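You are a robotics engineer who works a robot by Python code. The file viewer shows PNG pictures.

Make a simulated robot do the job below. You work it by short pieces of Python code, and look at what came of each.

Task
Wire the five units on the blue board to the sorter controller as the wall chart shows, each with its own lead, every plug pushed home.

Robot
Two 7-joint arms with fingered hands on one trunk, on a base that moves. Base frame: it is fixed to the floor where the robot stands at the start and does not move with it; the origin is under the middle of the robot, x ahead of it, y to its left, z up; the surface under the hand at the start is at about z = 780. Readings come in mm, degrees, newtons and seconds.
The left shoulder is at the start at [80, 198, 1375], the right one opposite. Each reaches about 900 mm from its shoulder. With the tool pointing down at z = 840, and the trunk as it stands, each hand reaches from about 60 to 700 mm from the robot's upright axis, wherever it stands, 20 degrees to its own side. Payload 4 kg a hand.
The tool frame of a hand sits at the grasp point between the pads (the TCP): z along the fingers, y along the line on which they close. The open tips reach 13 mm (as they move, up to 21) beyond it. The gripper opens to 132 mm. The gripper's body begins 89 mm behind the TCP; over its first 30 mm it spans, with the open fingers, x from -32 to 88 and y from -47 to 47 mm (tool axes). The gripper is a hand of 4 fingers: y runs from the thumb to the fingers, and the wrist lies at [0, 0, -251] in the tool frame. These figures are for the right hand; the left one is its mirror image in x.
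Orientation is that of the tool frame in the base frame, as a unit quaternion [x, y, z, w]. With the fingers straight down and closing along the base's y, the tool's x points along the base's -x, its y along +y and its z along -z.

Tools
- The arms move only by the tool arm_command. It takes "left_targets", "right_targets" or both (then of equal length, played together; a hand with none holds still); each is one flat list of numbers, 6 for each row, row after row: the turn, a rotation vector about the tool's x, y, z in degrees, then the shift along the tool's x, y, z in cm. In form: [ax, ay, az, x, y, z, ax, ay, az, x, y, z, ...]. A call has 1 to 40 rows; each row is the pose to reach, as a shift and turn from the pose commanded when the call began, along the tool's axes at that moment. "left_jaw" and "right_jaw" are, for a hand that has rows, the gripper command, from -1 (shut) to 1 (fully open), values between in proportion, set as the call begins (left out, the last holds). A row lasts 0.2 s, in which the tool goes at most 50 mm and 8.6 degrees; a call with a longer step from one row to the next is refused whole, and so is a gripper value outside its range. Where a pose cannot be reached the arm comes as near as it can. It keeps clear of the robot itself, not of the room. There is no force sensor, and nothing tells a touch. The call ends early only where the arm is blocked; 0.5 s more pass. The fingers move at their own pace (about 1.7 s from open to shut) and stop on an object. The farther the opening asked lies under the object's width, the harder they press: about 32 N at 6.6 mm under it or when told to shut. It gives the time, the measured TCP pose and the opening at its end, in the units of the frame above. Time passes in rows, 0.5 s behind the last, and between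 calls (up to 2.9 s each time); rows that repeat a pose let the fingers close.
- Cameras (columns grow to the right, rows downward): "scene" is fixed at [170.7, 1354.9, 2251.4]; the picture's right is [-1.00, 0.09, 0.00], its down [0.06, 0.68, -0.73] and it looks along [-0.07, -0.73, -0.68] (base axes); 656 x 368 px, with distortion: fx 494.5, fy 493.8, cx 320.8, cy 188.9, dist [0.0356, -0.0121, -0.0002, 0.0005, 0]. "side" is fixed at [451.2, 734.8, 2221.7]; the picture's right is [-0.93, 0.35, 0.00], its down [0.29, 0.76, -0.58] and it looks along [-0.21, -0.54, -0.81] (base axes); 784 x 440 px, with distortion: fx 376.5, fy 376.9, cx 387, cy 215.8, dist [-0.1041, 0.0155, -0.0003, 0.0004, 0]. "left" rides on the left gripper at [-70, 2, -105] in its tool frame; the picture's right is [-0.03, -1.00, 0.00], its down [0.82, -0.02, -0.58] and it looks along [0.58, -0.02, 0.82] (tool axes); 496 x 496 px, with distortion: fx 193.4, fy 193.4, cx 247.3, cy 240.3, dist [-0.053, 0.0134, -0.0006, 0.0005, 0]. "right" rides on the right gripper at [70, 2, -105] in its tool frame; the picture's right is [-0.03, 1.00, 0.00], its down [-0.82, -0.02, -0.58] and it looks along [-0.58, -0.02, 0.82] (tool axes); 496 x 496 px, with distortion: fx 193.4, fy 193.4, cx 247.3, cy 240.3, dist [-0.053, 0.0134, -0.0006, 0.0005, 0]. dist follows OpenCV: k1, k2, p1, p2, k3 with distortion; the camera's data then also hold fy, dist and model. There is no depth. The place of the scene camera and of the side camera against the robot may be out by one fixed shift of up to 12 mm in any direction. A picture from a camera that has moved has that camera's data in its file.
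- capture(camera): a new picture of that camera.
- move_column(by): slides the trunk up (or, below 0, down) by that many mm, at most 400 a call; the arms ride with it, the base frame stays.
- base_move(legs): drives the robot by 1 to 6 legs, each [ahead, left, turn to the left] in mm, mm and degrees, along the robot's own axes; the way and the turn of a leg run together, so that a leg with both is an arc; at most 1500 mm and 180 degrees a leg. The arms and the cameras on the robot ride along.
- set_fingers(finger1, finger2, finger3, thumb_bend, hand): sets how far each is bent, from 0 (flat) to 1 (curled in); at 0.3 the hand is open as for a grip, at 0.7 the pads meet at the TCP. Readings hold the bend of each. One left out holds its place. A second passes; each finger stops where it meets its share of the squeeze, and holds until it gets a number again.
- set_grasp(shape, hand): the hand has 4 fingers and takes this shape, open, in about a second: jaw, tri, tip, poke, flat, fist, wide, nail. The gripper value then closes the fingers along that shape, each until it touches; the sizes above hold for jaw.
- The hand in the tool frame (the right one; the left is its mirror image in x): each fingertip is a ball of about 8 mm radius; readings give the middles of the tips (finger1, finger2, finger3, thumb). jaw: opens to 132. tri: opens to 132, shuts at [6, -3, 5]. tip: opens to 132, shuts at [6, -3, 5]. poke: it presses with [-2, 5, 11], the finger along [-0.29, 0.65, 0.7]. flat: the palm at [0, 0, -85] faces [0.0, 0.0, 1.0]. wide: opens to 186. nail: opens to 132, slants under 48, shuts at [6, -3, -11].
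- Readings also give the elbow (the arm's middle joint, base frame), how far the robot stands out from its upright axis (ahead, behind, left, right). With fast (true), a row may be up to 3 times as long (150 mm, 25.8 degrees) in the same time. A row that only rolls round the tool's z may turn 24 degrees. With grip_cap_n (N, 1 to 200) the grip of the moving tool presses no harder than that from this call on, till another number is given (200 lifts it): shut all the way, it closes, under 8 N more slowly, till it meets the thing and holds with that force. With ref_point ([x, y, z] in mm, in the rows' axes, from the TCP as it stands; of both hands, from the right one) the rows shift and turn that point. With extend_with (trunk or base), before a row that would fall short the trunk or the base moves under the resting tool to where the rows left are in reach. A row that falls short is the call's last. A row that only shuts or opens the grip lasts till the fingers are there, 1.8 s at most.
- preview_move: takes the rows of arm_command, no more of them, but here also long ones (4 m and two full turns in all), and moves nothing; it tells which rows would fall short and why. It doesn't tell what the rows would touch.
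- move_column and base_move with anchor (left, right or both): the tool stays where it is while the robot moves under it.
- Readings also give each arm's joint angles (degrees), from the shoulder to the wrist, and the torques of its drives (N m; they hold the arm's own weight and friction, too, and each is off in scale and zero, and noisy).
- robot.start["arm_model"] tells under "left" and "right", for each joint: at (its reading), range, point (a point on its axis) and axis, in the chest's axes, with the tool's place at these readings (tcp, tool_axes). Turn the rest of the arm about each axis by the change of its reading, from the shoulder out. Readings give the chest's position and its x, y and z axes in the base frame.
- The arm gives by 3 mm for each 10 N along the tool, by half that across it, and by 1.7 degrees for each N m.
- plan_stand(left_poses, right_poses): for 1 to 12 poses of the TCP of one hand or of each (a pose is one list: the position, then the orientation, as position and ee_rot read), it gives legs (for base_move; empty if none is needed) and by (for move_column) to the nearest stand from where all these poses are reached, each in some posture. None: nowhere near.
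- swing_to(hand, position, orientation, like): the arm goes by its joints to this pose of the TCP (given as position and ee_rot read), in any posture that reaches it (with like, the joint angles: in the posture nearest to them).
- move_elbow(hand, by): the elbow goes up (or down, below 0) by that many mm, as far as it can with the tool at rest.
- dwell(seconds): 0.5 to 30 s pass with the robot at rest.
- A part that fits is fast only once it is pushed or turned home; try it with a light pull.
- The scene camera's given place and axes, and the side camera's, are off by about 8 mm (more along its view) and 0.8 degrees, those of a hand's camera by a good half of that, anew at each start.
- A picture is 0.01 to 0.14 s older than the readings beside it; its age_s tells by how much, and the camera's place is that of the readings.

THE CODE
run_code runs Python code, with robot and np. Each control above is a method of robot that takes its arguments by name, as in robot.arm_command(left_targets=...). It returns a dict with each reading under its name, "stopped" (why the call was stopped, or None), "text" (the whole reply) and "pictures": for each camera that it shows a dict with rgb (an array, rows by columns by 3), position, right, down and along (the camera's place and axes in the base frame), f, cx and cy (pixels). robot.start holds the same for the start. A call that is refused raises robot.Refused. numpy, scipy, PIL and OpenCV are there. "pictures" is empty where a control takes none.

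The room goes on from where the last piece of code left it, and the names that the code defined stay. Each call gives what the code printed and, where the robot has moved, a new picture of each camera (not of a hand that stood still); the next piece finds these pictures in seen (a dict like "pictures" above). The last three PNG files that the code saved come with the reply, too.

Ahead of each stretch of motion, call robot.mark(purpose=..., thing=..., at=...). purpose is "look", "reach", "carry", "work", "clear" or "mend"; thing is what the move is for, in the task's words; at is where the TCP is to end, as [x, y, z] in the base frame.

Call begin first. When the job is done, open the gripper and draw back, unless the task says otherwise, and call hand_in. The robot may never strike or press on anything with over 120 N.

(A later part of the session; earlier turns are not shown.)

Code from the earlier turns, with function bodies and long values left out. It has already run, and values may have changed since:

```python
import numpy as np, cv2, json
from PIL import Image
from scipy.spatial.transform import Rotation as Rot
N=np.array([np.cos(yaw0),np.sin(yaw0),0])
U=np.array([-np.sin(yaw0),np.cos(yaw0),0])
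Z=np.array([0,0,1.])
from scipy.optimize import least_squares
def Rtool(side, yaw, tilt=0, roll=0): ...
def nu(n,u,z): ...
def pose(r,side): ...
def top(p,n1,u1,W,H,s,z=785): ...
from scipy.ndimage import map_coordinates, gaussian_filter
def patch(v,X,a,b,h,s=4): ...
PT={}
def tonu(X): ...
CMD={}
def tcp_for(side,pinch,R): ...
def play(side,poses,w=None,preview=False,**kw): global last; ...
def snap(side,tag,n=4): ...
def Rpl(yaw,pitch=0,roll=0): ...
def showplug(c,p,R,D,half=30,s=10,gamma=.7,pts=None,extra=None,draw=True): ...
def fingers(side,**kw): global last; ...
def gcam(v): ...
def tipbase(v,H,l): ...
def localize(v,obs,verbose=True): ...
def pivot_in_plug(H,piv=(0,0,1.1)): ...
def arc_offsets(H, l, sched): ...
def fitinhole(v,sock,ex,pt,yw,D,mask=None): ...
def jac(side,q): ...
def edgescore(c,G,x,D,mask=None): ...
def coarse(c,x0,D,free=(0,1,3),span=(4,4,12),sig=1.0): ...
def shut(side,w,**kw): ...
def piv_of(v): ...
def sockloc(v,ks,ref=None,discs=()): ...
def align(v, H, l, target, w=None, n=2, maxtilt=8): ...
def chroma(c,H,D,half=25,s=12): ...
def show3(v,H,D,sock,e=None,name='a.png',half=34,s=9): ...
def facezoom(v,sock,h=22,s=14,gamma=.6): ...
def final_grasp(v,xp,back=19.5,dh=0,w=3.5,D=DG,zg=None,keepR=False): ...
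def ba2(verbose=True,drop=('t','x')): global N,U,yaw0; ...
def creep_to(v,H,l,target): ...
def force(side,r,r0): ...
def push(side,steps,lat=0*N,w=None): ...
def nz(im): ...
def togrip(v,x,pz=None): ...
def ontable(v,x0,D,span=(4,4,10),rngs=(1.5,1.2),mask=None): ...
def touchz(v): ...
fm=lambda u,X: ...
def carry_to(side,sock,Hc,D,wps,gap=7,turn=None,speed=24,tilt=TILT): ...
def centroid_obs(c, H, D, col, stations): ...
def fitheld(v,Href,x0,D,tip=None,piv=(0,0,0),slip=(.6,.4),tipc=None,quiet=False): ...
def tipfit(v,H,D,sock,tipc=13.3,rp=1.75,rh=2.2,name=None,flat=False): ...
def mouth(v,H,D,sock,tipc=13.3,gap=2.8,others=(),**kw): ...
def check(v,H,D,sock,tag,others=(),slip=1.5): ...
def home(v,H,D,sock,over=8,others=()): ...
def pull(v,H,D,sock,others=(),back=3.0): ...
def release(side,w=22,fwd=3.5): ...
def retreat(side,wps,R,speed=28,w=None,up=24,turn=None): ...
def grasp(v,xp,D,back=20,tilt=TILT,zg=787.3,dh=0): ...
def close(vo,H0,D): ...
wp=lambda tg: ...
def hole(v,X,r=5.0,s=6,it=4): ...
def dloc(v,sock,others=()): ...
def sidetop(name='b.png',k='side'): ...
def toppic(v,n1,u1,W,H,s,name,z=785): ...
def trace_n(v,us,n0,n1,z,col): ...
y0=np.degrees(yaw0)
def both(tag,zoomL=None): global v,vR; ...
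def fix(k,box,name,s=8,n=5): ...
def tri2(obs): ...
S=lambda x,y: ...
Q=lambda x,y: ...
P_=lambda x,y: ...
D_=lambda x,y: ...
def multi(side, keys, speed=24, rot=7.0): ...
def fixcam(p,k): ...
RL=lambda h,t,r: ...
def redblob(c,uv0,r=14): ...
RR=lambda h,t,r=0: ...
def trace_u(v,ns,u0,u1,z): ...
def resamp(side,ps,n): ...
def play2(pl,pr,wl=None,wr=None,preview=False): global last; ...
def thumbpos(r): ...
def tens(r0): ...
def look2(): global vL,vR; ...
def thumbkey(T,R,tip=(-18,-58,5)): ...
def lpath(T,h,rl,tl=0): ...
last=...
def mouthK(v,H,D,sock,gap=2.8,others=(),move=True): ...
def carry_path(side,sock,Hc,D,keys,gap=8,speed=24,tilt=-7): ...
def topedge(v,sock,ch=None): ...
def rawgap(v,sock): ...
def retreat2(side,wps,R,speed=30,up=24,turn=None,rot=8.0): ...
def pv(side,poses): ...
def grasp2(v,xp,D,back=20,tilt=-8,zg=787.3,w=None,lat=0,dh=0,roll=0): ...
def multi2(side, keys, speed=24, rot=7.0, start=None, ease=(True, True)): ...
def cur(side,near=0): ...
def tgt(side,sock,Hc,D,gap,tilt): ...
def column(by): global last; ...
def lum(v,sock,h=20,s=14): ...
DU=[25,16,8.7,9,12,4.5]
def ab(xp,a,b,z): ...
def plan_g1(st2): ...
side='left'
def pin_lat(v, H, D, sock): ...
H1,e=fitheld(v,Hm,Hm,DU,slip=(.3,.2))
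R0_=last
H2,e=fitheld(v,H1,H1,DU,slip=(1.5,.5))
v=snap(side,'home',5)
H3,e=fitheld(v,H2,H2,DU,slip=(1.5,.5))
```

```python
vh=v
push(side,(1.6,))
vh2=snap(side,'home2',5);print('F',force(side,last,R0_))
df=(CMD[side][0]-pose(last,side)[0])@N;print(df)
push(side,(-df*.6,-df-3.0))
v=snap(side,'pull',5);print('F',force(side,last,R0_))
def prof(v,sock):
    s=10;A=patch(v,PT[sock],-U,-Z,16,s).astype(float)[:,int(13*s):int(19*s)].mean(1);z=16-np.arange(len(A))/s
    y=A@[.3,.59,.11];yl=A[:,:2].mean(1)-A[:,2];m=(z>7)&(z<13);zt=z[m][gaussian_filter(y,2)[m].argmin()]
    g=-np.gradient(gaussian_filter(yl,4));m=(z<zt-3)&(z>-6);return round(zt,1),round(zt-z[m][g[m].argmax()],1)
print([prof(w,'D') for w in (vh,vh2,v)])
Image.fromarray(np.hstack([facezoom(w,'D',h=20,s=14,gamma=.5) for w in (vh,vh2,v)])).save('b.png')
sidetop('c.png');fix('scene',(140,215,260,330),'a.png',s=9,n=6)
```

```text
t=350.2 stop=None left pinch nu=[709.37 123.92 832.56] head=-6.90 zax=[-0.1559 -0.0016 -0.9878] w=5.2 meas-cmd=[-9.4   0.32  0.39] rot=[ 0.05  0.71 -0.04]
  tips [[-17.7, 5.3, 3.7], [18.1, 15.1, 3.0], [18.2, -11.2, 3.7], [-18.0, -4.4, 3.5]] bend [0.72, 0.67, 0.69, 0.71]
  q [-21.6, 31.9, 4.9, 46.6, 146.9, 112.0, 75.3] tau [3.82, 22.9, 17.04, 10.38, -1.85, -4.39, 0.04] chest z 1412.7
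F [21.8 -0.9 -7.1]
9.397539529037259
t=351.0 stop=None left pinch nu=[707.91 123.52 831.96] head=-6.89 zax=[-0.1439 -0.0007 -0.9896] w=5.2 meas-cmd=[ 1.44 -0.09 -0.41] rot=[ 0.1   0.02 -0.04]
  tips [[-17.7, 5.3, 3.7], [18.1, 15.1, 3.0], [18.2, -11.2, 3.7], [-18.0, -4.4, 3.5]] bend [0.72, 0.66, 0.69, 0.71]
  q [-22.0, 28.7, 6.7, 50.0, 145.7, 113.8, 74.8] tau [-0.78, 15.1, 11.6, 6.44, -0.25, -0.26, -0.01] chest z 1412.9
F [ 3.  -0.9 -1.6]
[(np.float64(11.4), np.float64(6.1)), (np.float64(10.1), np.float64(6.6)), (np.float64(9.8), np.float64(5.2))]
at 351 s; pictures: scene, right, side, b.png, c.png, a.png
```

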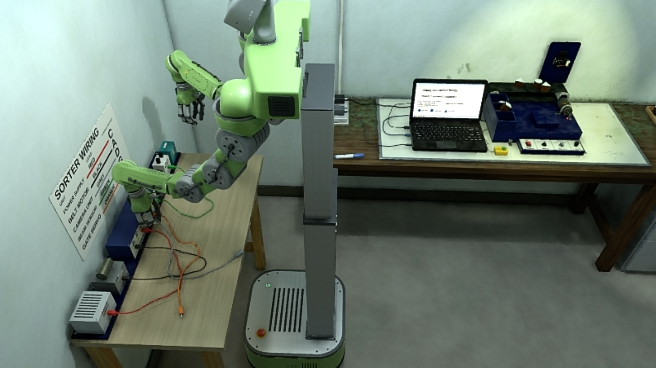

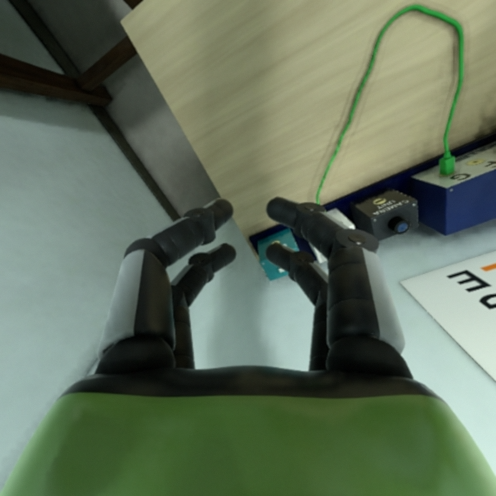

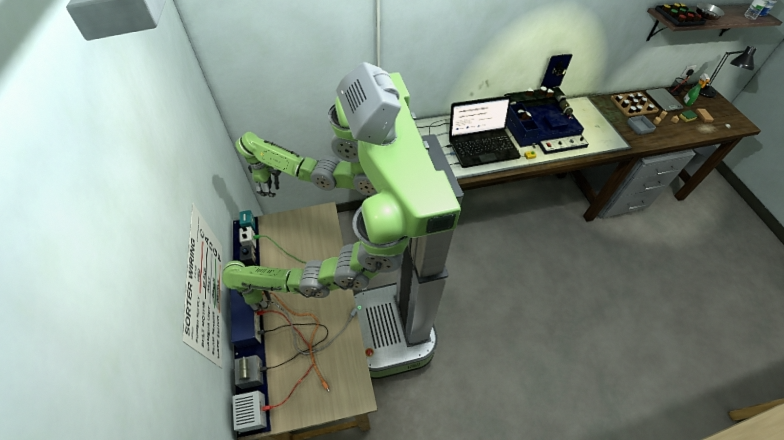

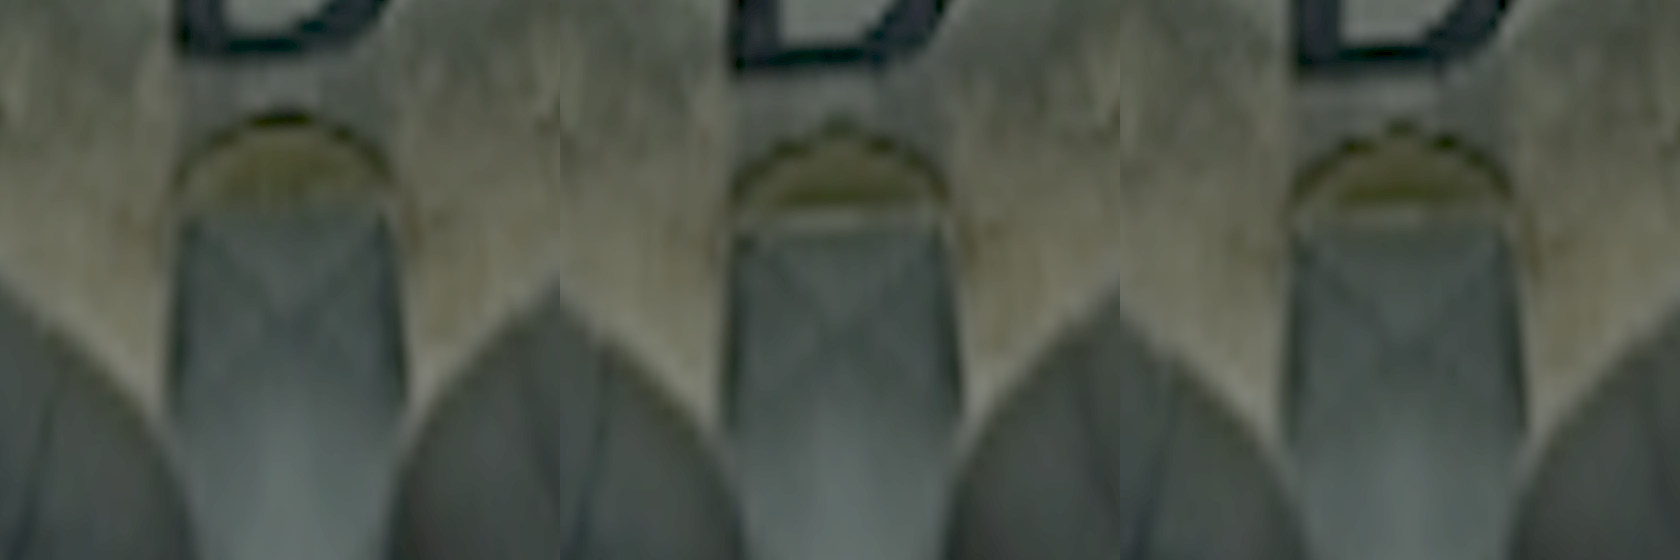

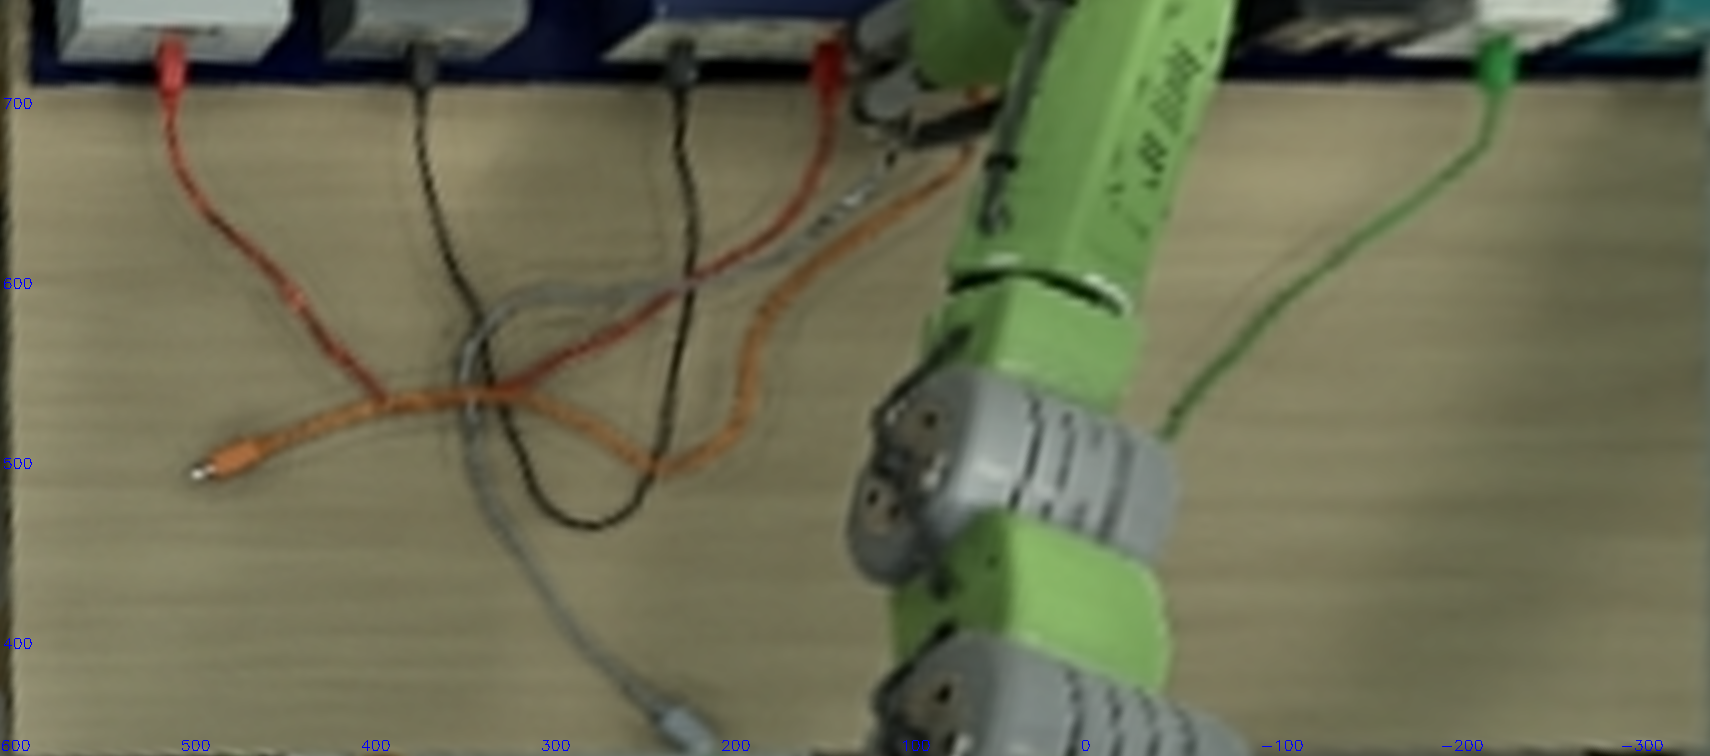

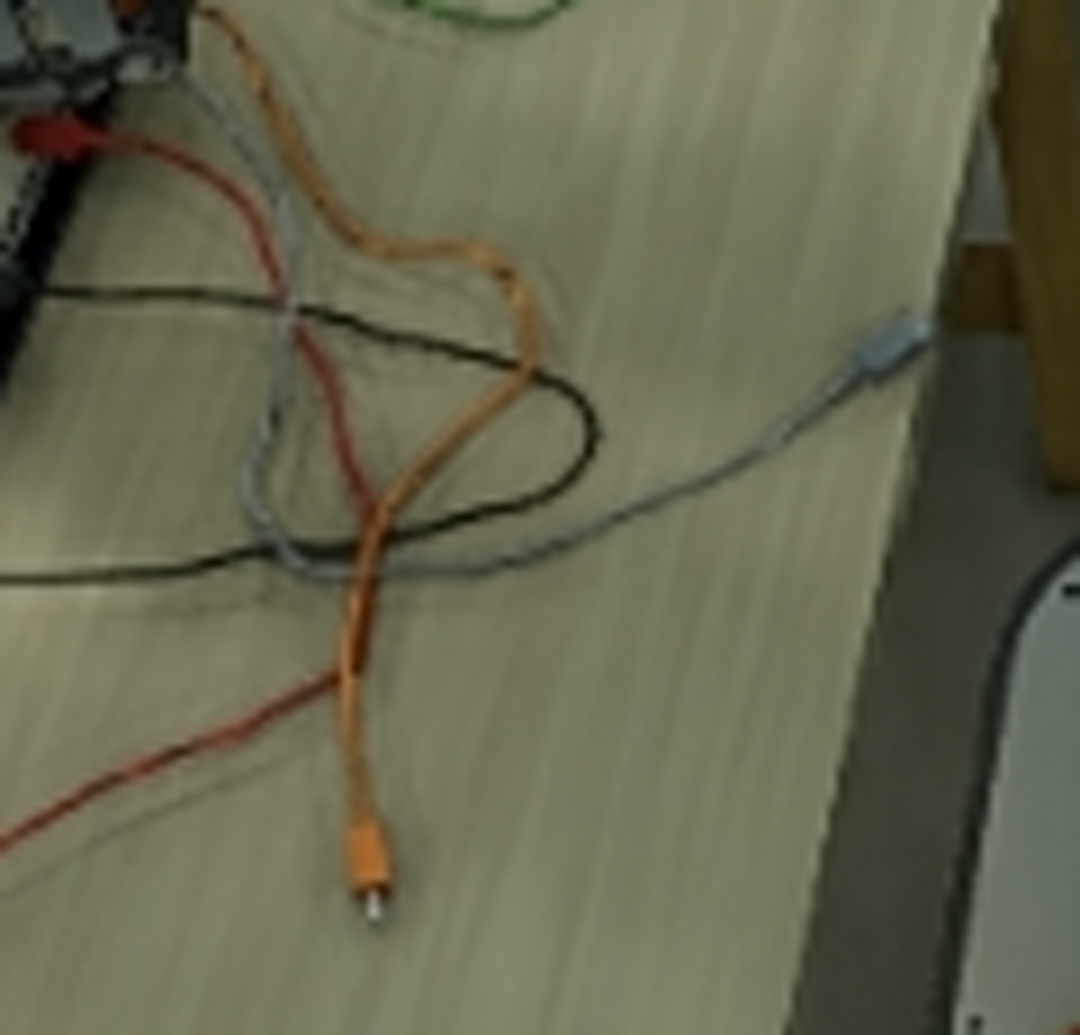

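```python
push(side,(-2.3,))
v=snap(side,'pull2',5);print('F',force(side,last,R0_),prof(v,'D'))
Image.fromarray(np.hstack([facezoom(w,'D',h=20,s=14,gamma=.5) for w in (vh2,v)])).save('b.png')
ps=fixcam(robot.capture(camera='scene')['pictures']['scene'],'scene');pd_=fixcam(robot.capture(camera='side')['pictures']['side'],'side')
for p_,nm in ((ps,'a.png'),(pd_,'c.png')):
    im=top(p_,420,300,160,120,6,z=787).copy()
    for u_ in range(160,300,20): cv2.putText(im,str(u_),((300-u_)*6-10,14),0,.45,(255,0,0),1);cv2.line(im,((300-u_)*6,16),((300-u_)*6,26),(255,0,0),1)
    for n_ in range(320,420,20): cv2.putText(im,str(n_),(12,(420-n_)*6+4),0,.45,(255,0,0),1);cv2.line(im,(0,(420-n_)*6),(10,(420-n_)*6),(255,0,0),1)
    Image.fromarray(im).save(nm)
```

```text
t=351.6 stop=None left pinch nu=[706.28 124.49 832.6 ] head=-6.90 zax=[-0.1418 -0.0025 -0.9899] w=5.2 meas-cmd=[2.09 0.89 0.19] rot=[-0.01 -0.11 -0.03]
  tips [[-17.7, 5.3, 3.7], [18.5, 14.6, 3.8], [18.2, -11.2, 3.7], [-18.0, -4.4, 3.5]] bend [0.72, 0.66, 0.69, 0.71]
  q [-22.1, 28.1, 7.0, 50.7, 145.5, 114.0, 74.9] tau [-1.94, 11.82, 9.3, 4.78, 0.39, 1.33, -0.02] chest z 1413.1
F [-4.4 -0.5  0.1] (np.float64(9.0), np.float64(6.1))
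at 352 s; pictures: scene, side, b.png, a.png, c.png
```

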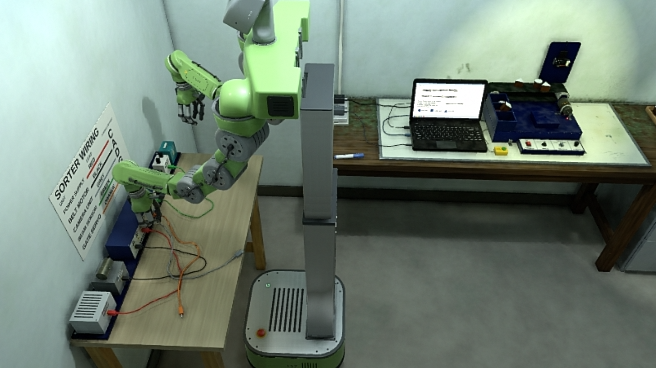

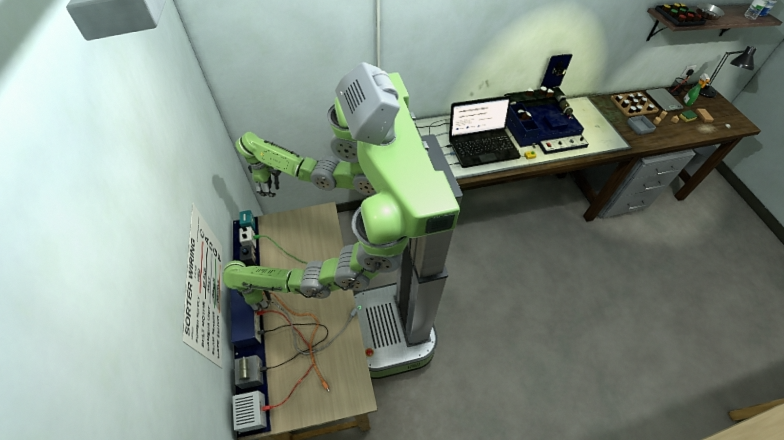

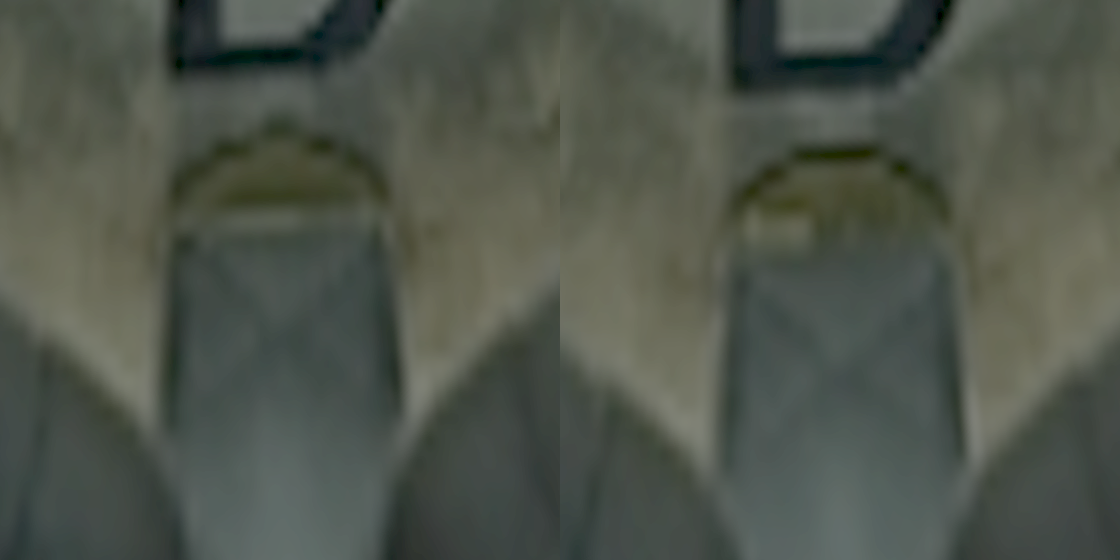

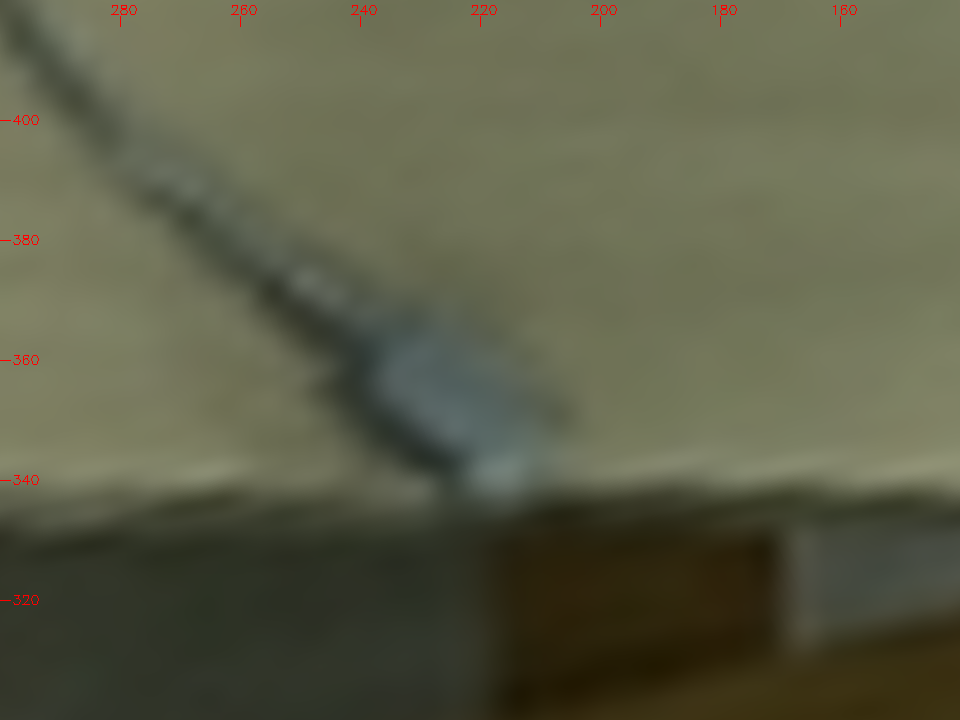

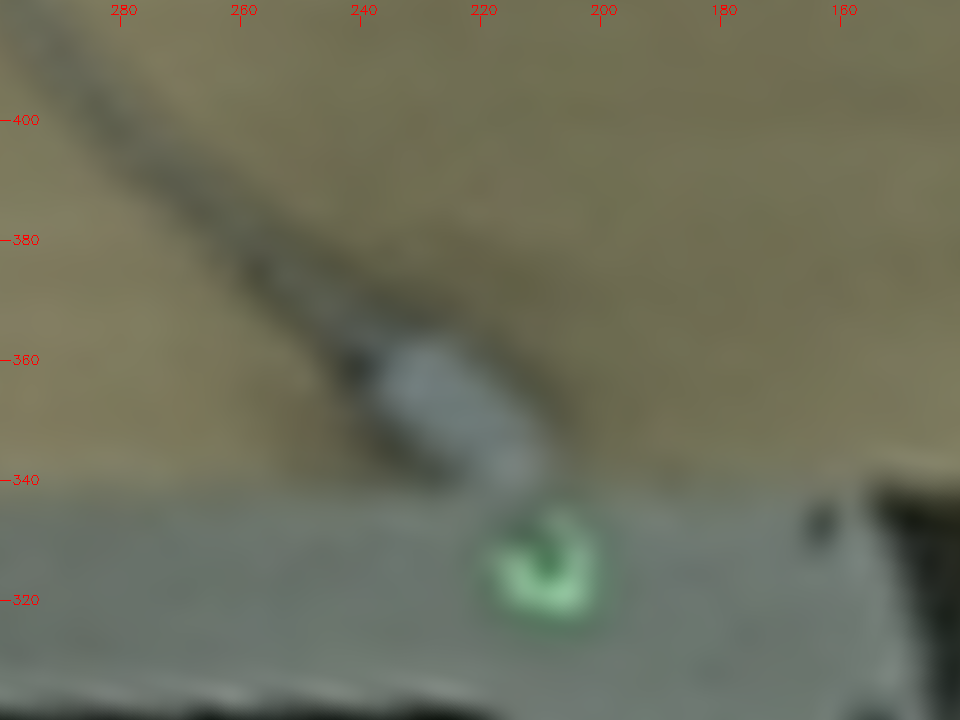

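```python
print(last['text'][-900:])
def q7(R): return Rot.from_matrix(R).as_quat().tolist()
def P(side,pin,h,t): 
    R=Rtool(side,y0+h,t);return tcp_for(side,pin,R).tolist()+q7(R)
o1=nu(505,462,788);sv_=PT['servo']-N*11+Z*1.5;g2p=nu(367,233,788);cm=PT['cam']-N*9+Z*3
for nm,kw in [('right o1+servo',dict(right_poses=[P('right',o1,112,-9),P('right',sv_,0,-8)])),('left servo',dict(left_poses=[P('left',sv_,0,-8)])),('left g2+cam',dict(left_poses=[P('left',g2p,-135,-9),P('left',cm,0,-8)])),('left servo+g2+cam',dict(left_poses=[P('left',sv_,0,-8),P('left',g2p,-135,-9),P('left',cm,0,-8)])),('left o1+servo',dict(left_poses=[P('left',o1,112,-9),P('left',sv_,0,-8)]))]:
    r=robot.plan_stand(**kw);print(nm,r['text'][:300])
fix('scene',(190,130,370,368),'a.png',s=5,n=3);fix('side',(290,170,470,400),'b.png',s=5,n=3)
```

```text
angles: [-22.1, 28.1, 7.0, 50.7, 145.5, 114.0, 74.9]
left_joint torques: [-1.94, 11.82, 9.3, 4.78, 0.39, 1.33, -0.02]
left_elbow: [468.1, 172.1, 1147.3]
right_position: [553.1, -359.3, 1024.0]
right_ee_rot: [0.28, 0.959, 0.014, -0.043]
right_gripper_width: 20.8
right_shape: jaw
right_bend: [0.64, 0.63, 0.63, 0.64]
right_fingertips: [[17.9, 18.9, 5.3], [-18.5, 18.8, 4.7], [-17.4, -17.9, 5.2], [18.8, -17.5, 5.4]]
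right_joint angles: [30.6, -19.0, 84.1, 42.8, 119.2, 148.4, 24.0]
right_joint torques: [-0.82, 9.41, 12.87, 7.17, -0.2, -0.08, 0.06]
right_elbow: [330.0, -182.0, 1217.0]
left joints allow a turn about the tool's z of: [250.0, -90.0]
trunk travel left (down, up): [-823.0, 17.0]
robot x, y, heading: [187.2, 90.0, -7.2]
stands out: [606.0, 275.0, 285.0, 466.0]
chest position: [189.6, 88.4, 1413.1]
chest axes: [[0.992, -0.1264, -0.0035], [0.1264, 0.992, 0.001], [0.0033, -0.0015, 1.0]]
right o1+servo legs: [[150.0, 75.0, 0.0]]
by: -100.0
left servo legs: [[0.0, -75.0, 0.0], [0.0, 0.0, -60.0]]
by: -200.0
left g2+cam legs: [[0.0, -150.0, 0.0], [0.0, 0.0, -15.0]]
by: -200.0
left servo+g2+cam legs: [[0.0, -75.0, 0.0], [0.0, 0.0, -60.0]]
by: 0.0
left o1+servo legs: [[0.0, -150.0, 0.0], [0.0, 0.0, -30.0]]
by: -200.0
at 352 s; pictures: scene, side, a.png, b.png
```

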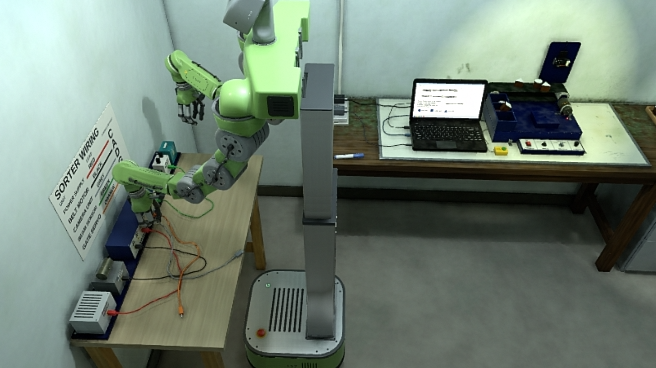

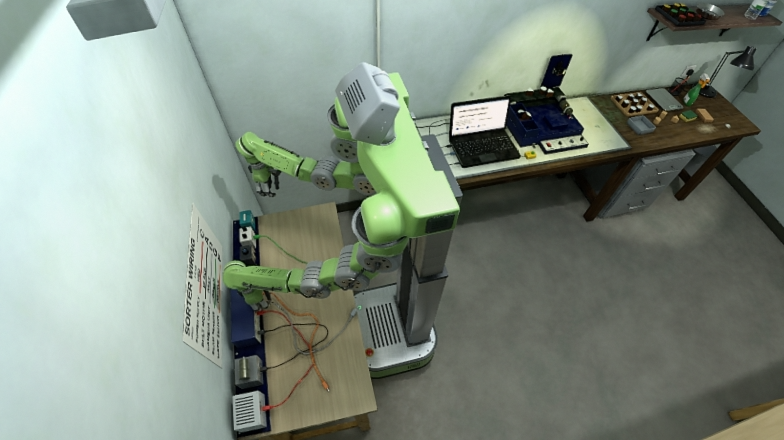

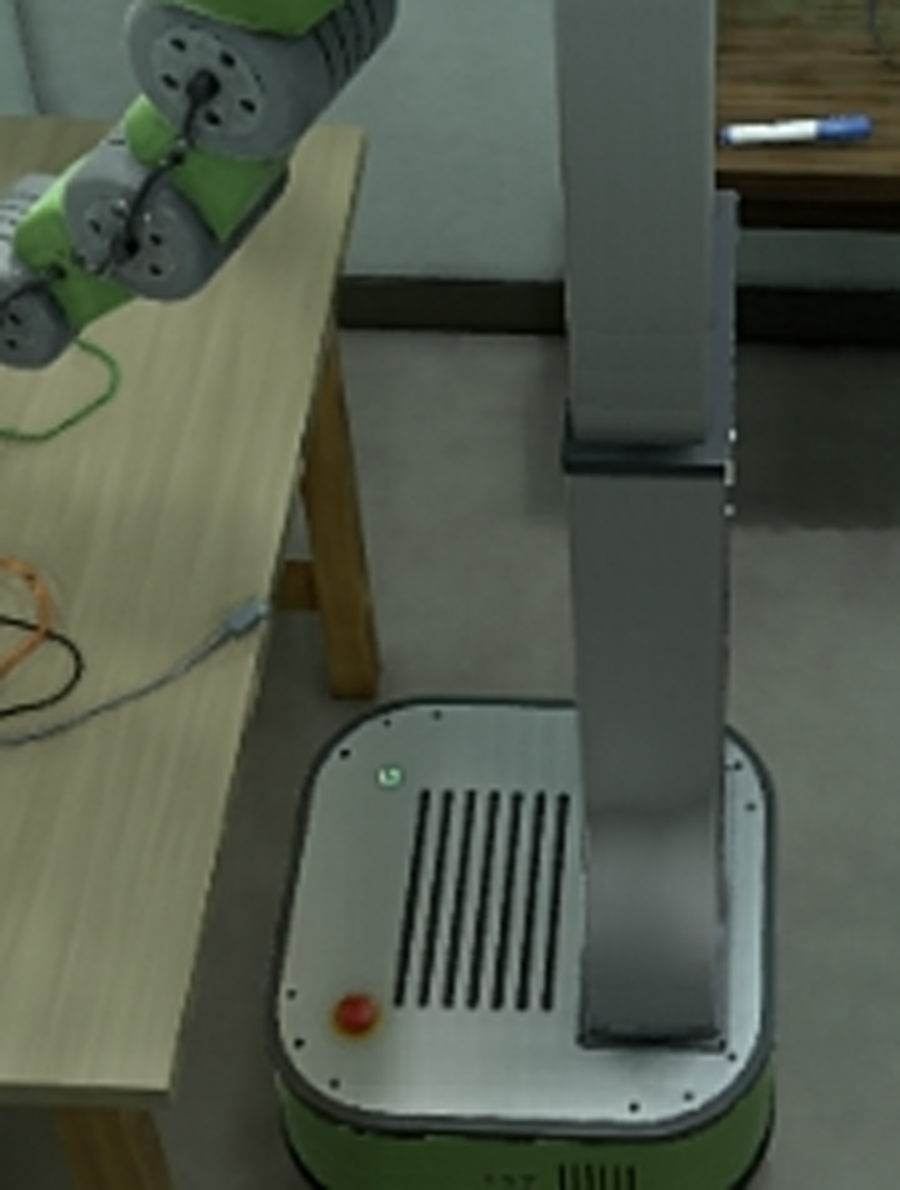

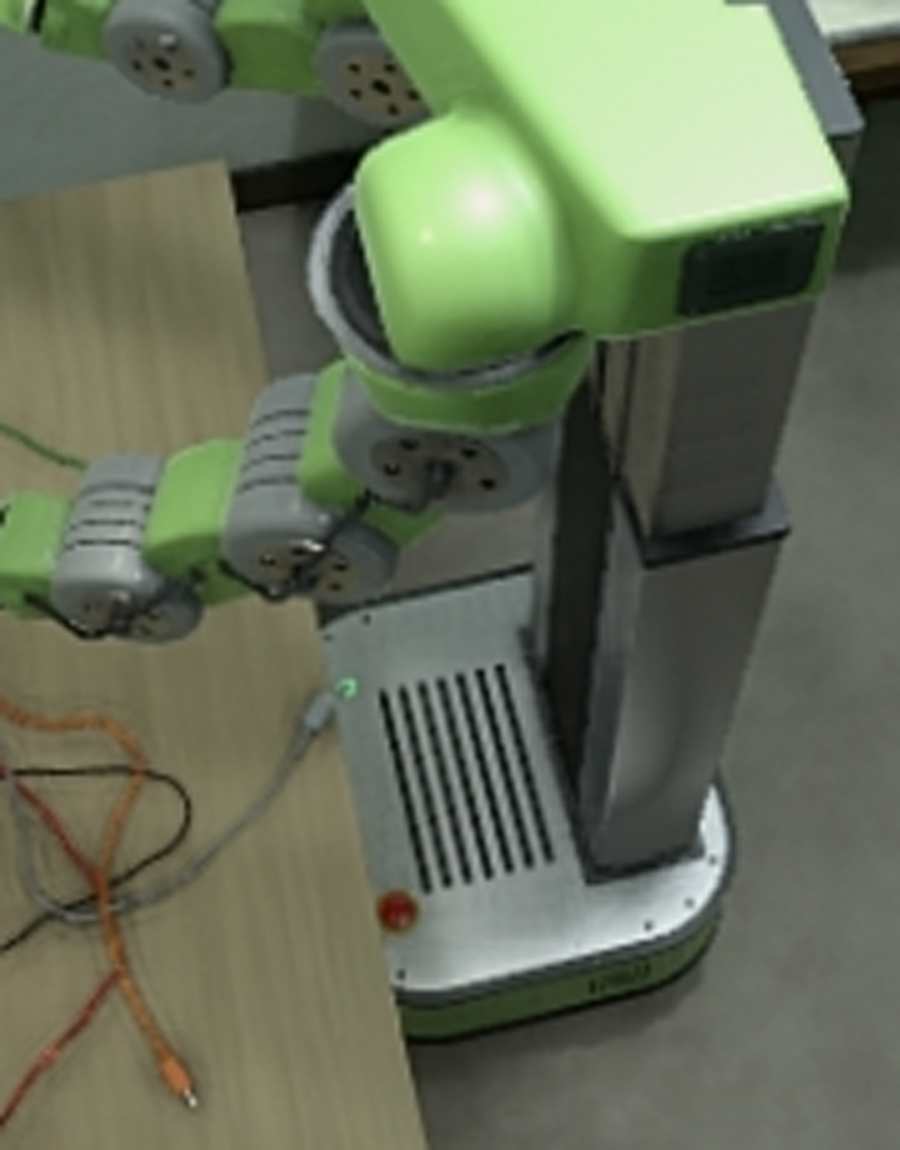

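```python
AM=robot.start['arm_model']
def fk(side,q):
    m=AM[side];p=np.array(m['tcp'],float);R=np.array(m['tool_axes'],float).T;pts=[np.array(a,float) for a in m['point']]
    for i in range(6,-1,-1):
        Ri=Rot.from_rotvec(np.array(m['axis'][i])/np.linalg.norm(m['axis'][i])*np.radians(q[i]-m['at'][i])).as_matrix();c=np.array(m['point'][i],float)
        p=c+Ri@(p-c);R=Ri@R
        for j in range(i+1,7): pts[j]=c+Ri@(pts[j]-c)
    return p,R,pts
def chest(dz=0,turn=0,d=(0,0,0)):
    A=np.array(last['chest axes']).T;return np.array(last['chest position'])+Z*dz+np.array(d),Rot.from_euler('z',turn,degrees=True).as_matrix()@A
o,A=chest()
for s in ('left','right'):
    p,R,pts=fk(s,last[s+'_joint angles']);print(s,(o+A@p-pose(last,s)[0]).round(1),np.degrees(Rot.from_matrix(A@R@pose(last,s)[1].T).magnitude()).round(1))
def ik(side,pin,h,t,q0,dz=0,turn=0,roll=0):
    o,A=chest(dz,turn);R=Rtool(side,y0+h,t,roll);pt=A.T@(tcp_for(side,pin,R)-o);Rt_=A.T@R;rg=np.array(AM[side]['range'])
    def res(q):
        p,R_,_=fk(side,q);return np.r_[p-pt,Rot.from_matrix(R_@Rt_.T).as_rotvec()*200,(q-q0)*.003]
    s=least_squares(res,np.clip(q0,rg[:,0]+1,rg[:,1]-1),bounds=(rg[:,0],rg[:,1]));return s.x.round(0),round(np.linalg.norm(s.fun[:6]),1)
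for dz in (0,-70,-135,-200):
    print(dz,'R o1',ik('right',o1,112,-9,np.array([-80,30,30,30,135,125,10.]),dz),'R servo',ik('right',sv_,0,-8,np.array([20,20,30,40,135,125,20.]),dz)[1])
    print(dz,'L cam',ik('left',cm+N*10,0,-8,np.array([-50,30,30,30,135,125,100.]),dz),'L g2',ik('left',g2p,-135,-9,np.array([-35,-45,30,100,140,95,-40.]),dz))
```

```text
left [-1.4 -1.   0. ] 0.1
right [-2.5 -0.3 -0.1] 0.1
0 R o1 (array([-66.,  57., -12.,  19., 153.,  71.,  28.]), np.float64(48.6)) R servo 0.0
0 L cam (array([-41.,  62., -12.,  19., 164.,  76., 107.]), np.float64(48.5)) L g2 (array([-44., -49.,  27., 102., 142.,  95., -29.]), np.float64(0.0))
-70 R o1 (array([-66.,  63., -12.,  19., 149.,  84.,  22.]), np.float64(25.0)) R servo 0.0
-70 L cam (array([-41.,  68., -12.,  19., 159.,  88., 103.]), np.float64(28.4)) L g2 (array([-44., -57.,  35., 112., 136., 109., -36.]), np.float64(0.0))
-135 R o1 (array([-67.,  69., -12.,  19., 144.,  96.,  17.]), np.float64(8.0)) R servo 0.0
-135 L cam (array([-40.,  73., -12.,  19., 154., 100.,  99.]), np.float64(14.4)) L g2 (array([-44., -64.,  45., 117., 129., 121., -45.]), np.float64(0.0))
-200 R o1 (array([-67.,  60.,   8.,  19., 136., 114.,   7.]), np.float64(0.0)) R servo 0.0
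-200 L cam (array([-40.,  79., -12.,  19., 149., 111.,  94.]), np.float64(4.6)) L g2 (array([-44., -66.,  51., 125., 116., 141., -60.]), np.float64(0.0))
at 352 s; pictures: none, as the robot has not moved
```

```python
for turn,dz in ((20,-80),(25,0),(25,-60),(30,0)):
    print(turn,dz,'o1',ik('right',o1,112,-9,np.array([-50,40,10,40,140,110,10.]),dz,turn),'servo',ik('right',sv_+N*10,0,-8,np.array([50,20,10,50,145,115,20.]),dz,turn))
    print('     g2',ik('right',g2p,225,-9,np.array([-65,-20,20,90,140,115,-100.]),dz,turn),'cam',ik('right',cm+N*10,0,-8,np.array([30,10,20,50,140,115,30.]),dz,turn))
BC=np.array([187.2,90,0.])
def emu(poses,turn,dz=0):
    Rz=Rot.from_euler('z',-turn,degrees=True).as_matrix();return [(BC+Rz@(p-BC)-Z*dz,Rz@R) for p,R in poses]
stL=cur('left',0)
plL=multi2('left',[(stL[0]+Z*30-N*3,0,-8,0),(nu(640,150,890),5,-6,0),(nu(560,420,930),20,-3,0),(nu(470,620,950),30,0,0)],start=stL,speed=36)
stR=cur('right',-25);T=28
def preturn(pin,T): 
    Rz=Rot.from_euler('z',-T,degrees=True).as_matrix();return BC+Rz@(pin-BC)
print(tonu(preturn(nu(505,440,900),T)))
plR=multi2('right',[(nu(600,-100,985),10,-5,0),(preturn(nu(510,420,915),T),112-T,-9,0)],start=stR,speed=36,rot=7.8)
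print(len(plL),len(plR),play2(plL,plR,preview=True)['text'].split('\n')[:2])
```

```text
20 -80 o1 (array([-51.,  42.,   5.,  35., 139., 108.,  15.]), np.float64(0.0)) servo (array([ 51.,  14.,  30.,  55., 126., 135.,   9.]), np.float64(0.0))
     g2 (array([-62., -26.,  25., 103., 135., 117., -92.]), np.float64(0.0)) cam (array([ 28.,  -5.,  46.,  60., 124., 141.,  27.]), np.float64(0.0))
25 0 o1 (array([-47.,  56., -12.,  19., 151.,  81.,  30.]), np.float64(5.3)) servo (array([ 58.,  20.,  14.,  53., 137., 116.,  19.]), np.float64(0.0))
     g2 (array([-60., -24.,  16.,  96., 144.,  98., -79.]), np.float64(0.0)) cam (array([ 35.,   0.,  29.,  63., 136., 124.,  37.]), np.float64(0.0))
25 -60 o1 (array([-47.,  37.,   6.,  38., 140., 108.,  16.]), np.float64(0.0)) servo (array([ 58.,  14.,  26.,  57., 128., 131.,  10.]), np.float64(0.0))
     g2 (array([-60., -27.,  22., 104., 137., 112., -87.]), np.float64(0.0)) cam (array([ 35.,  -6.,  42.,  64., 126., 138.,  28.]), np.float64(0.0))
30 0 o1 (array([-43.,  44.,  -4.,  29., 147.,  91.,  26.]), np.float64(0.0)) servo (array([ 65.,  19.,  15.,  54., 137., 116.,  17.]), np.float64(0.0))
     g2 (array([-58., -26.,  16.,  98., 144.,  98., -76.]), np.float64(0.0)) cam (array([ 42.,  -2.,  30.,  65., 135., 124.,  35.]), np.float64(0.0))
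[619.12604029 246.22568365 900.        ]
21 19 ['every row is in reach', 'left fingertips at the last pose, as now bent (base frame): [[515.0, 533.0, 950.0], [552.0, 538.0, 950.0], [542.0, 562.0, 950.0], [511.0, 542.0, 951.0]]']
at 352 s; pictures: scene, side
```

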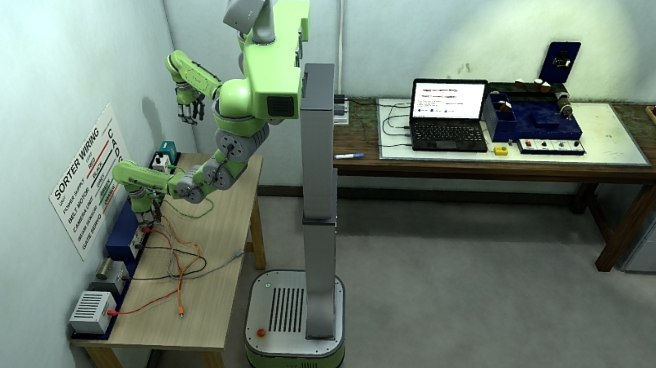

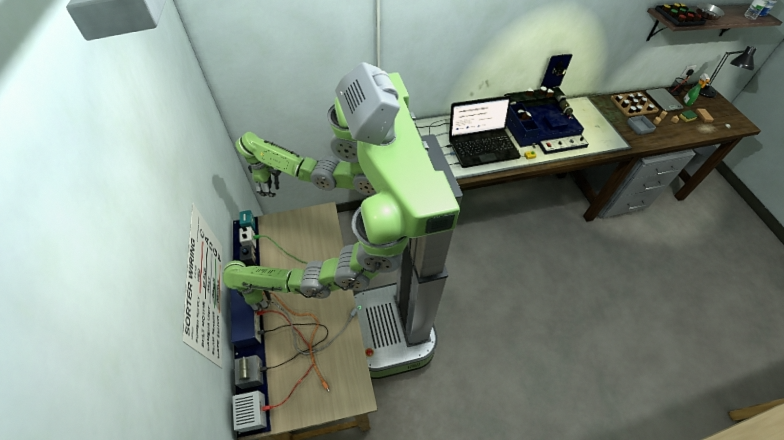

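```python
side='left'
robot.mark(purpose='clear',thing='grey plug in socket D',at=tcp_for('left',nu(470,620,950),RL(30,0,0)).tolist())
p,R=CMD[side];play(side,[(p+N*3.0,R)])
fingers(side,finger1=.68,finger2=.63,finger3=.658,thumb_bend=.68)
vDr=snap(side,'D released',4)
Image.fromarray(np.hstack([showplug(gcam(vDr),H3[:3],Rpl(*H3[3:]),DU,55,7,draw=False)])).save('a.png');print(prof(vDr,'D'))
```

```text
t=352.0 stop=None left pinch nu=[706.46 124.52 832.86] head=-6.90 zax=[-0.1438 -0.0027 -0.9896] w=5.2 meas-cmd=[-0.71  0.92  0.49] rot=[-0.01  0.01 -0.03]
  tips [[-17.7, 5.3, 3.7], [18.5, 14.6, 3.8], [18.2, -11.2, 3.7], [-18.0, -4.4, 3.5]] bend [0.72, 0.66, 0.69, 0.71]
  q [-22.0, 28.7, 6.7, 50.1, 145.6, 113.7, 74.9] tau [-0.75, 14.37, 10.22, 5.32, 0.3, 0.7, 0.05] chest z 1414.0
t=353.3 stop=None left pinch nu=[707.47 125.26 833.06] head=-6.90 zax=[-0.1438 -0.0027 -0.9896] w=7.4 meas-cmd=[0.3  1.66 0.69] rot=[-0.01  0.01 -0.03]
  tips [[-17.8, 10.6, 5.0], [18.8, 18.7, 5.1], [17.5, -13.2, 5.7], [-18.7, -11.0, 5.2]] bend [0.68, 0.64, 0.67, 0.68]
  q [-22.0, 29.0, 6.5, 49.8, 145.7, 113.5, 75.0] tau [-0.74, 14.3, 10.96, 5.99, 0.03, 0.14, 0.04] chest z 1414.0
(np.float64(7.1), np.float64(3.1))
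at 353 s; pictures: scene, side, a.png
```

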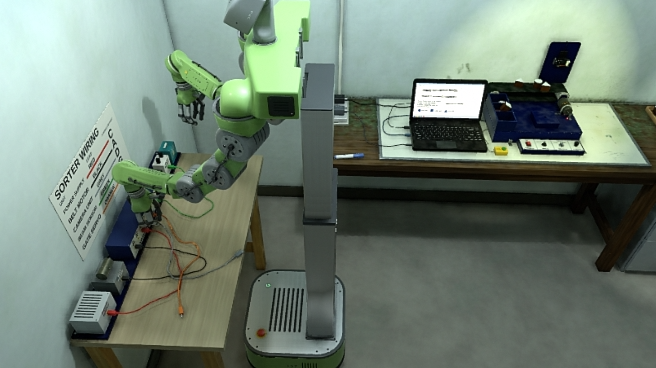

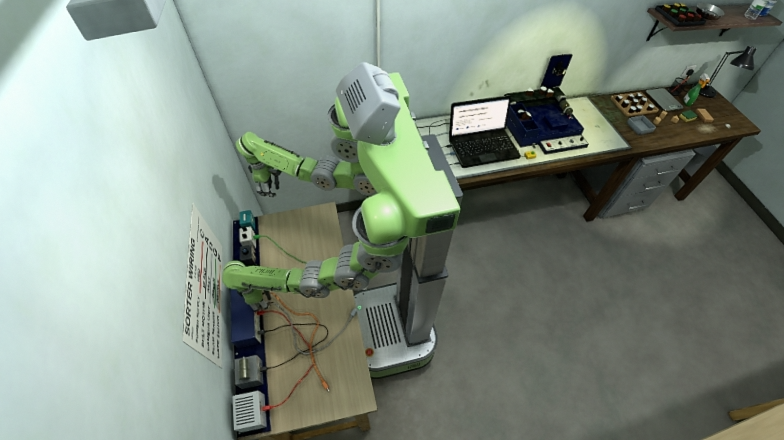

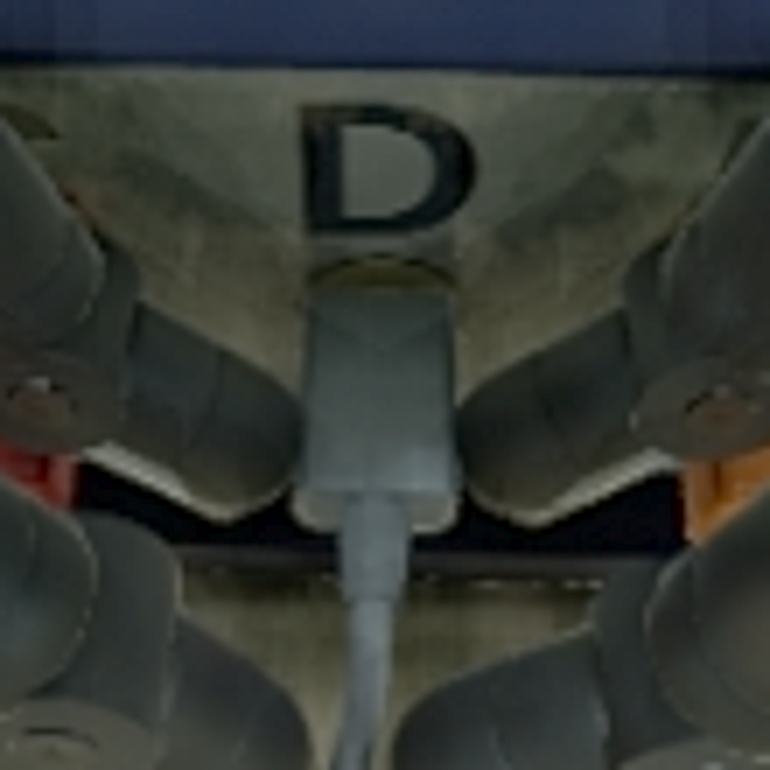

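```python
T=25
p,R=CMD['left'];up=[(p+Z*6,R),(p+Z*18,R)]
stL=cur('left',0);stL=(stL[0]+Z*18,)+stL[1:]
plL=up+multi2('left',[(stL[0]+Z*22-N*8,0,-8,0),(nu(630,170,900),5,-6,0),(nu(560,420,935),20,-3,0),(nu(470,620,960),30,0,0)],start=stL,speed=36)
stR=cur('right',-25)
plR=multi2('right',[(nu(600,-100,985),10,-5,0),(preturn(nu(510,430,905),T),112-T,-9,0)],start=stR,speed=36,rot=7.8)
plR=[CMD['right']]*5+plR;n=max(len(plL),len(plR));plL+=[plL[-1]]*(n-len(plL));plR+=[plR[-1]]*(n-len(plR))
t=play2(plL,plR,preview=True)['text'].split('\n')[0];print(n,t,min(np.linalg.norm(a[0]-b[0]) for a,b in zip(plL,plR)))
if 'every row' in t:
    CUR='orange';THING='other plug of the orange lead'
    robot.mark(purpose='reach',thing=THING,at=tcp_for('right',o1,RR(112,-9)).tolist())
    play2(plL,plR,wr=21)
    vR=snap('right','pre-turn',4)
    toppic(vR,700,600,500,380,3,'a.png',z=786)
    # emulated rest of the job for the right arm, after the turn and with the trunk 60 lower
    seq=[(o1+Z*25,112,-9),(o1,112,-9),(o1+Z*100,112,-9),(nu(560,250,930),60,-9),(nu(600,0,900),10,-8),(nu(640,-280,860),0,-8),(sv_+N*10,0,-8),(nu(620,-200,880),40,-8),(nu(500,0,860),130,-8),(nu(400,200,830),210,-9),(g2p,225,-9),(g2p+Z*130,225,-9),(nu(470,150,920),140,-9),(nu(560,20,900),50,-9),(nu(640,-100,860),0,-8),(cm+N*10,0,-8)]
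    ps=[(tcp_for('right',a,RR(h,t_)),RR(h,t_)) for a,h,t_ in seq]
    ps=emu(ps,T,-60)
    for k in (7,11,16): 
        try: print(k,pv('right',ps[:k]))
        except Exception as ex: print(k,ex)
```

```text
24 every row is in reach 404.97259410912307
t=359.2 stop=None left pinch nu=[469.01 620.48 959.74] head=22.37 zax=[ 0.     -0.0063 -1.    ] w=7.5 meas-cmd=[-0.97  0.48 -0.2 ] rot=[-0.36 -0.    0.12]
  tips [[-17.8, 10.6, 5.0], [17.9, 20.5, 5.3], [18.0, -17.1, 5.1], [-18.7, -11.0, 5.2]] bend [0.68, 0.63, 0.65, 0.68]
  q [55.6, -18.8, 50.0, 81.5, 119.6, 148.5, 3.5] tau [-0.79, 6.84, 10.7, 6.07, -0.17, 0.11, 0.06] chest z 1417.2
t=359.2 stop=None right pinch nu=[612.07 257.95 905.08] head=79.17 zax=[-0.0094 -0.1543 -0.988 ] w=20.8 meas-cmd=[ 0.14 -0.25  0.05] rot=[ 0.11  0.05 -0.09]
  tips [[17.9, 18.9, 5.3], [-18.5, 18.8, 4.7], [-17.4, -17.9, 5.2], [18.8, -17.5, 5.4]] bend [0.64, 0.63, 0.63, 0.64]
  q [-44.9, 14.0, 47.0, 28.0, 134.6, 117.4, 8.7] tau [-0.92, 15.19, 12.52, 7.03, -0.25, -0.2, 0.09] chest z 1417.2
7 right hand would fall short: row 5, 6, 7 (row 5: the arm would meet the robot's body; short by 61.0 mm and 12.0 degrees; another posture of the arm reaches the last pose; with extend_with the robot looks for a place from which the rows are in reach)
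11 right hand would fall short: row 5, 6, 7, 8, 9 (row 5: the arm would meet the robot's body; short by 61.0 mm and 12.0 degrees; another posture of the arm reaches the last pose; with extend_with the robot looks for a place from which the rows are in reach)
16 right hand would fall short: row 5, 6, 7, 8, 9, 14, 15, 16 (row 5: the arm would meet the robot's body; short by 61.0 mm and 12.0 degrees; another posture of the arm reaches the last pose; with extend_with the robot looks for a place from which the rows are in reach)
at 359 s; pictures: scene, right, left, side, a.png
```

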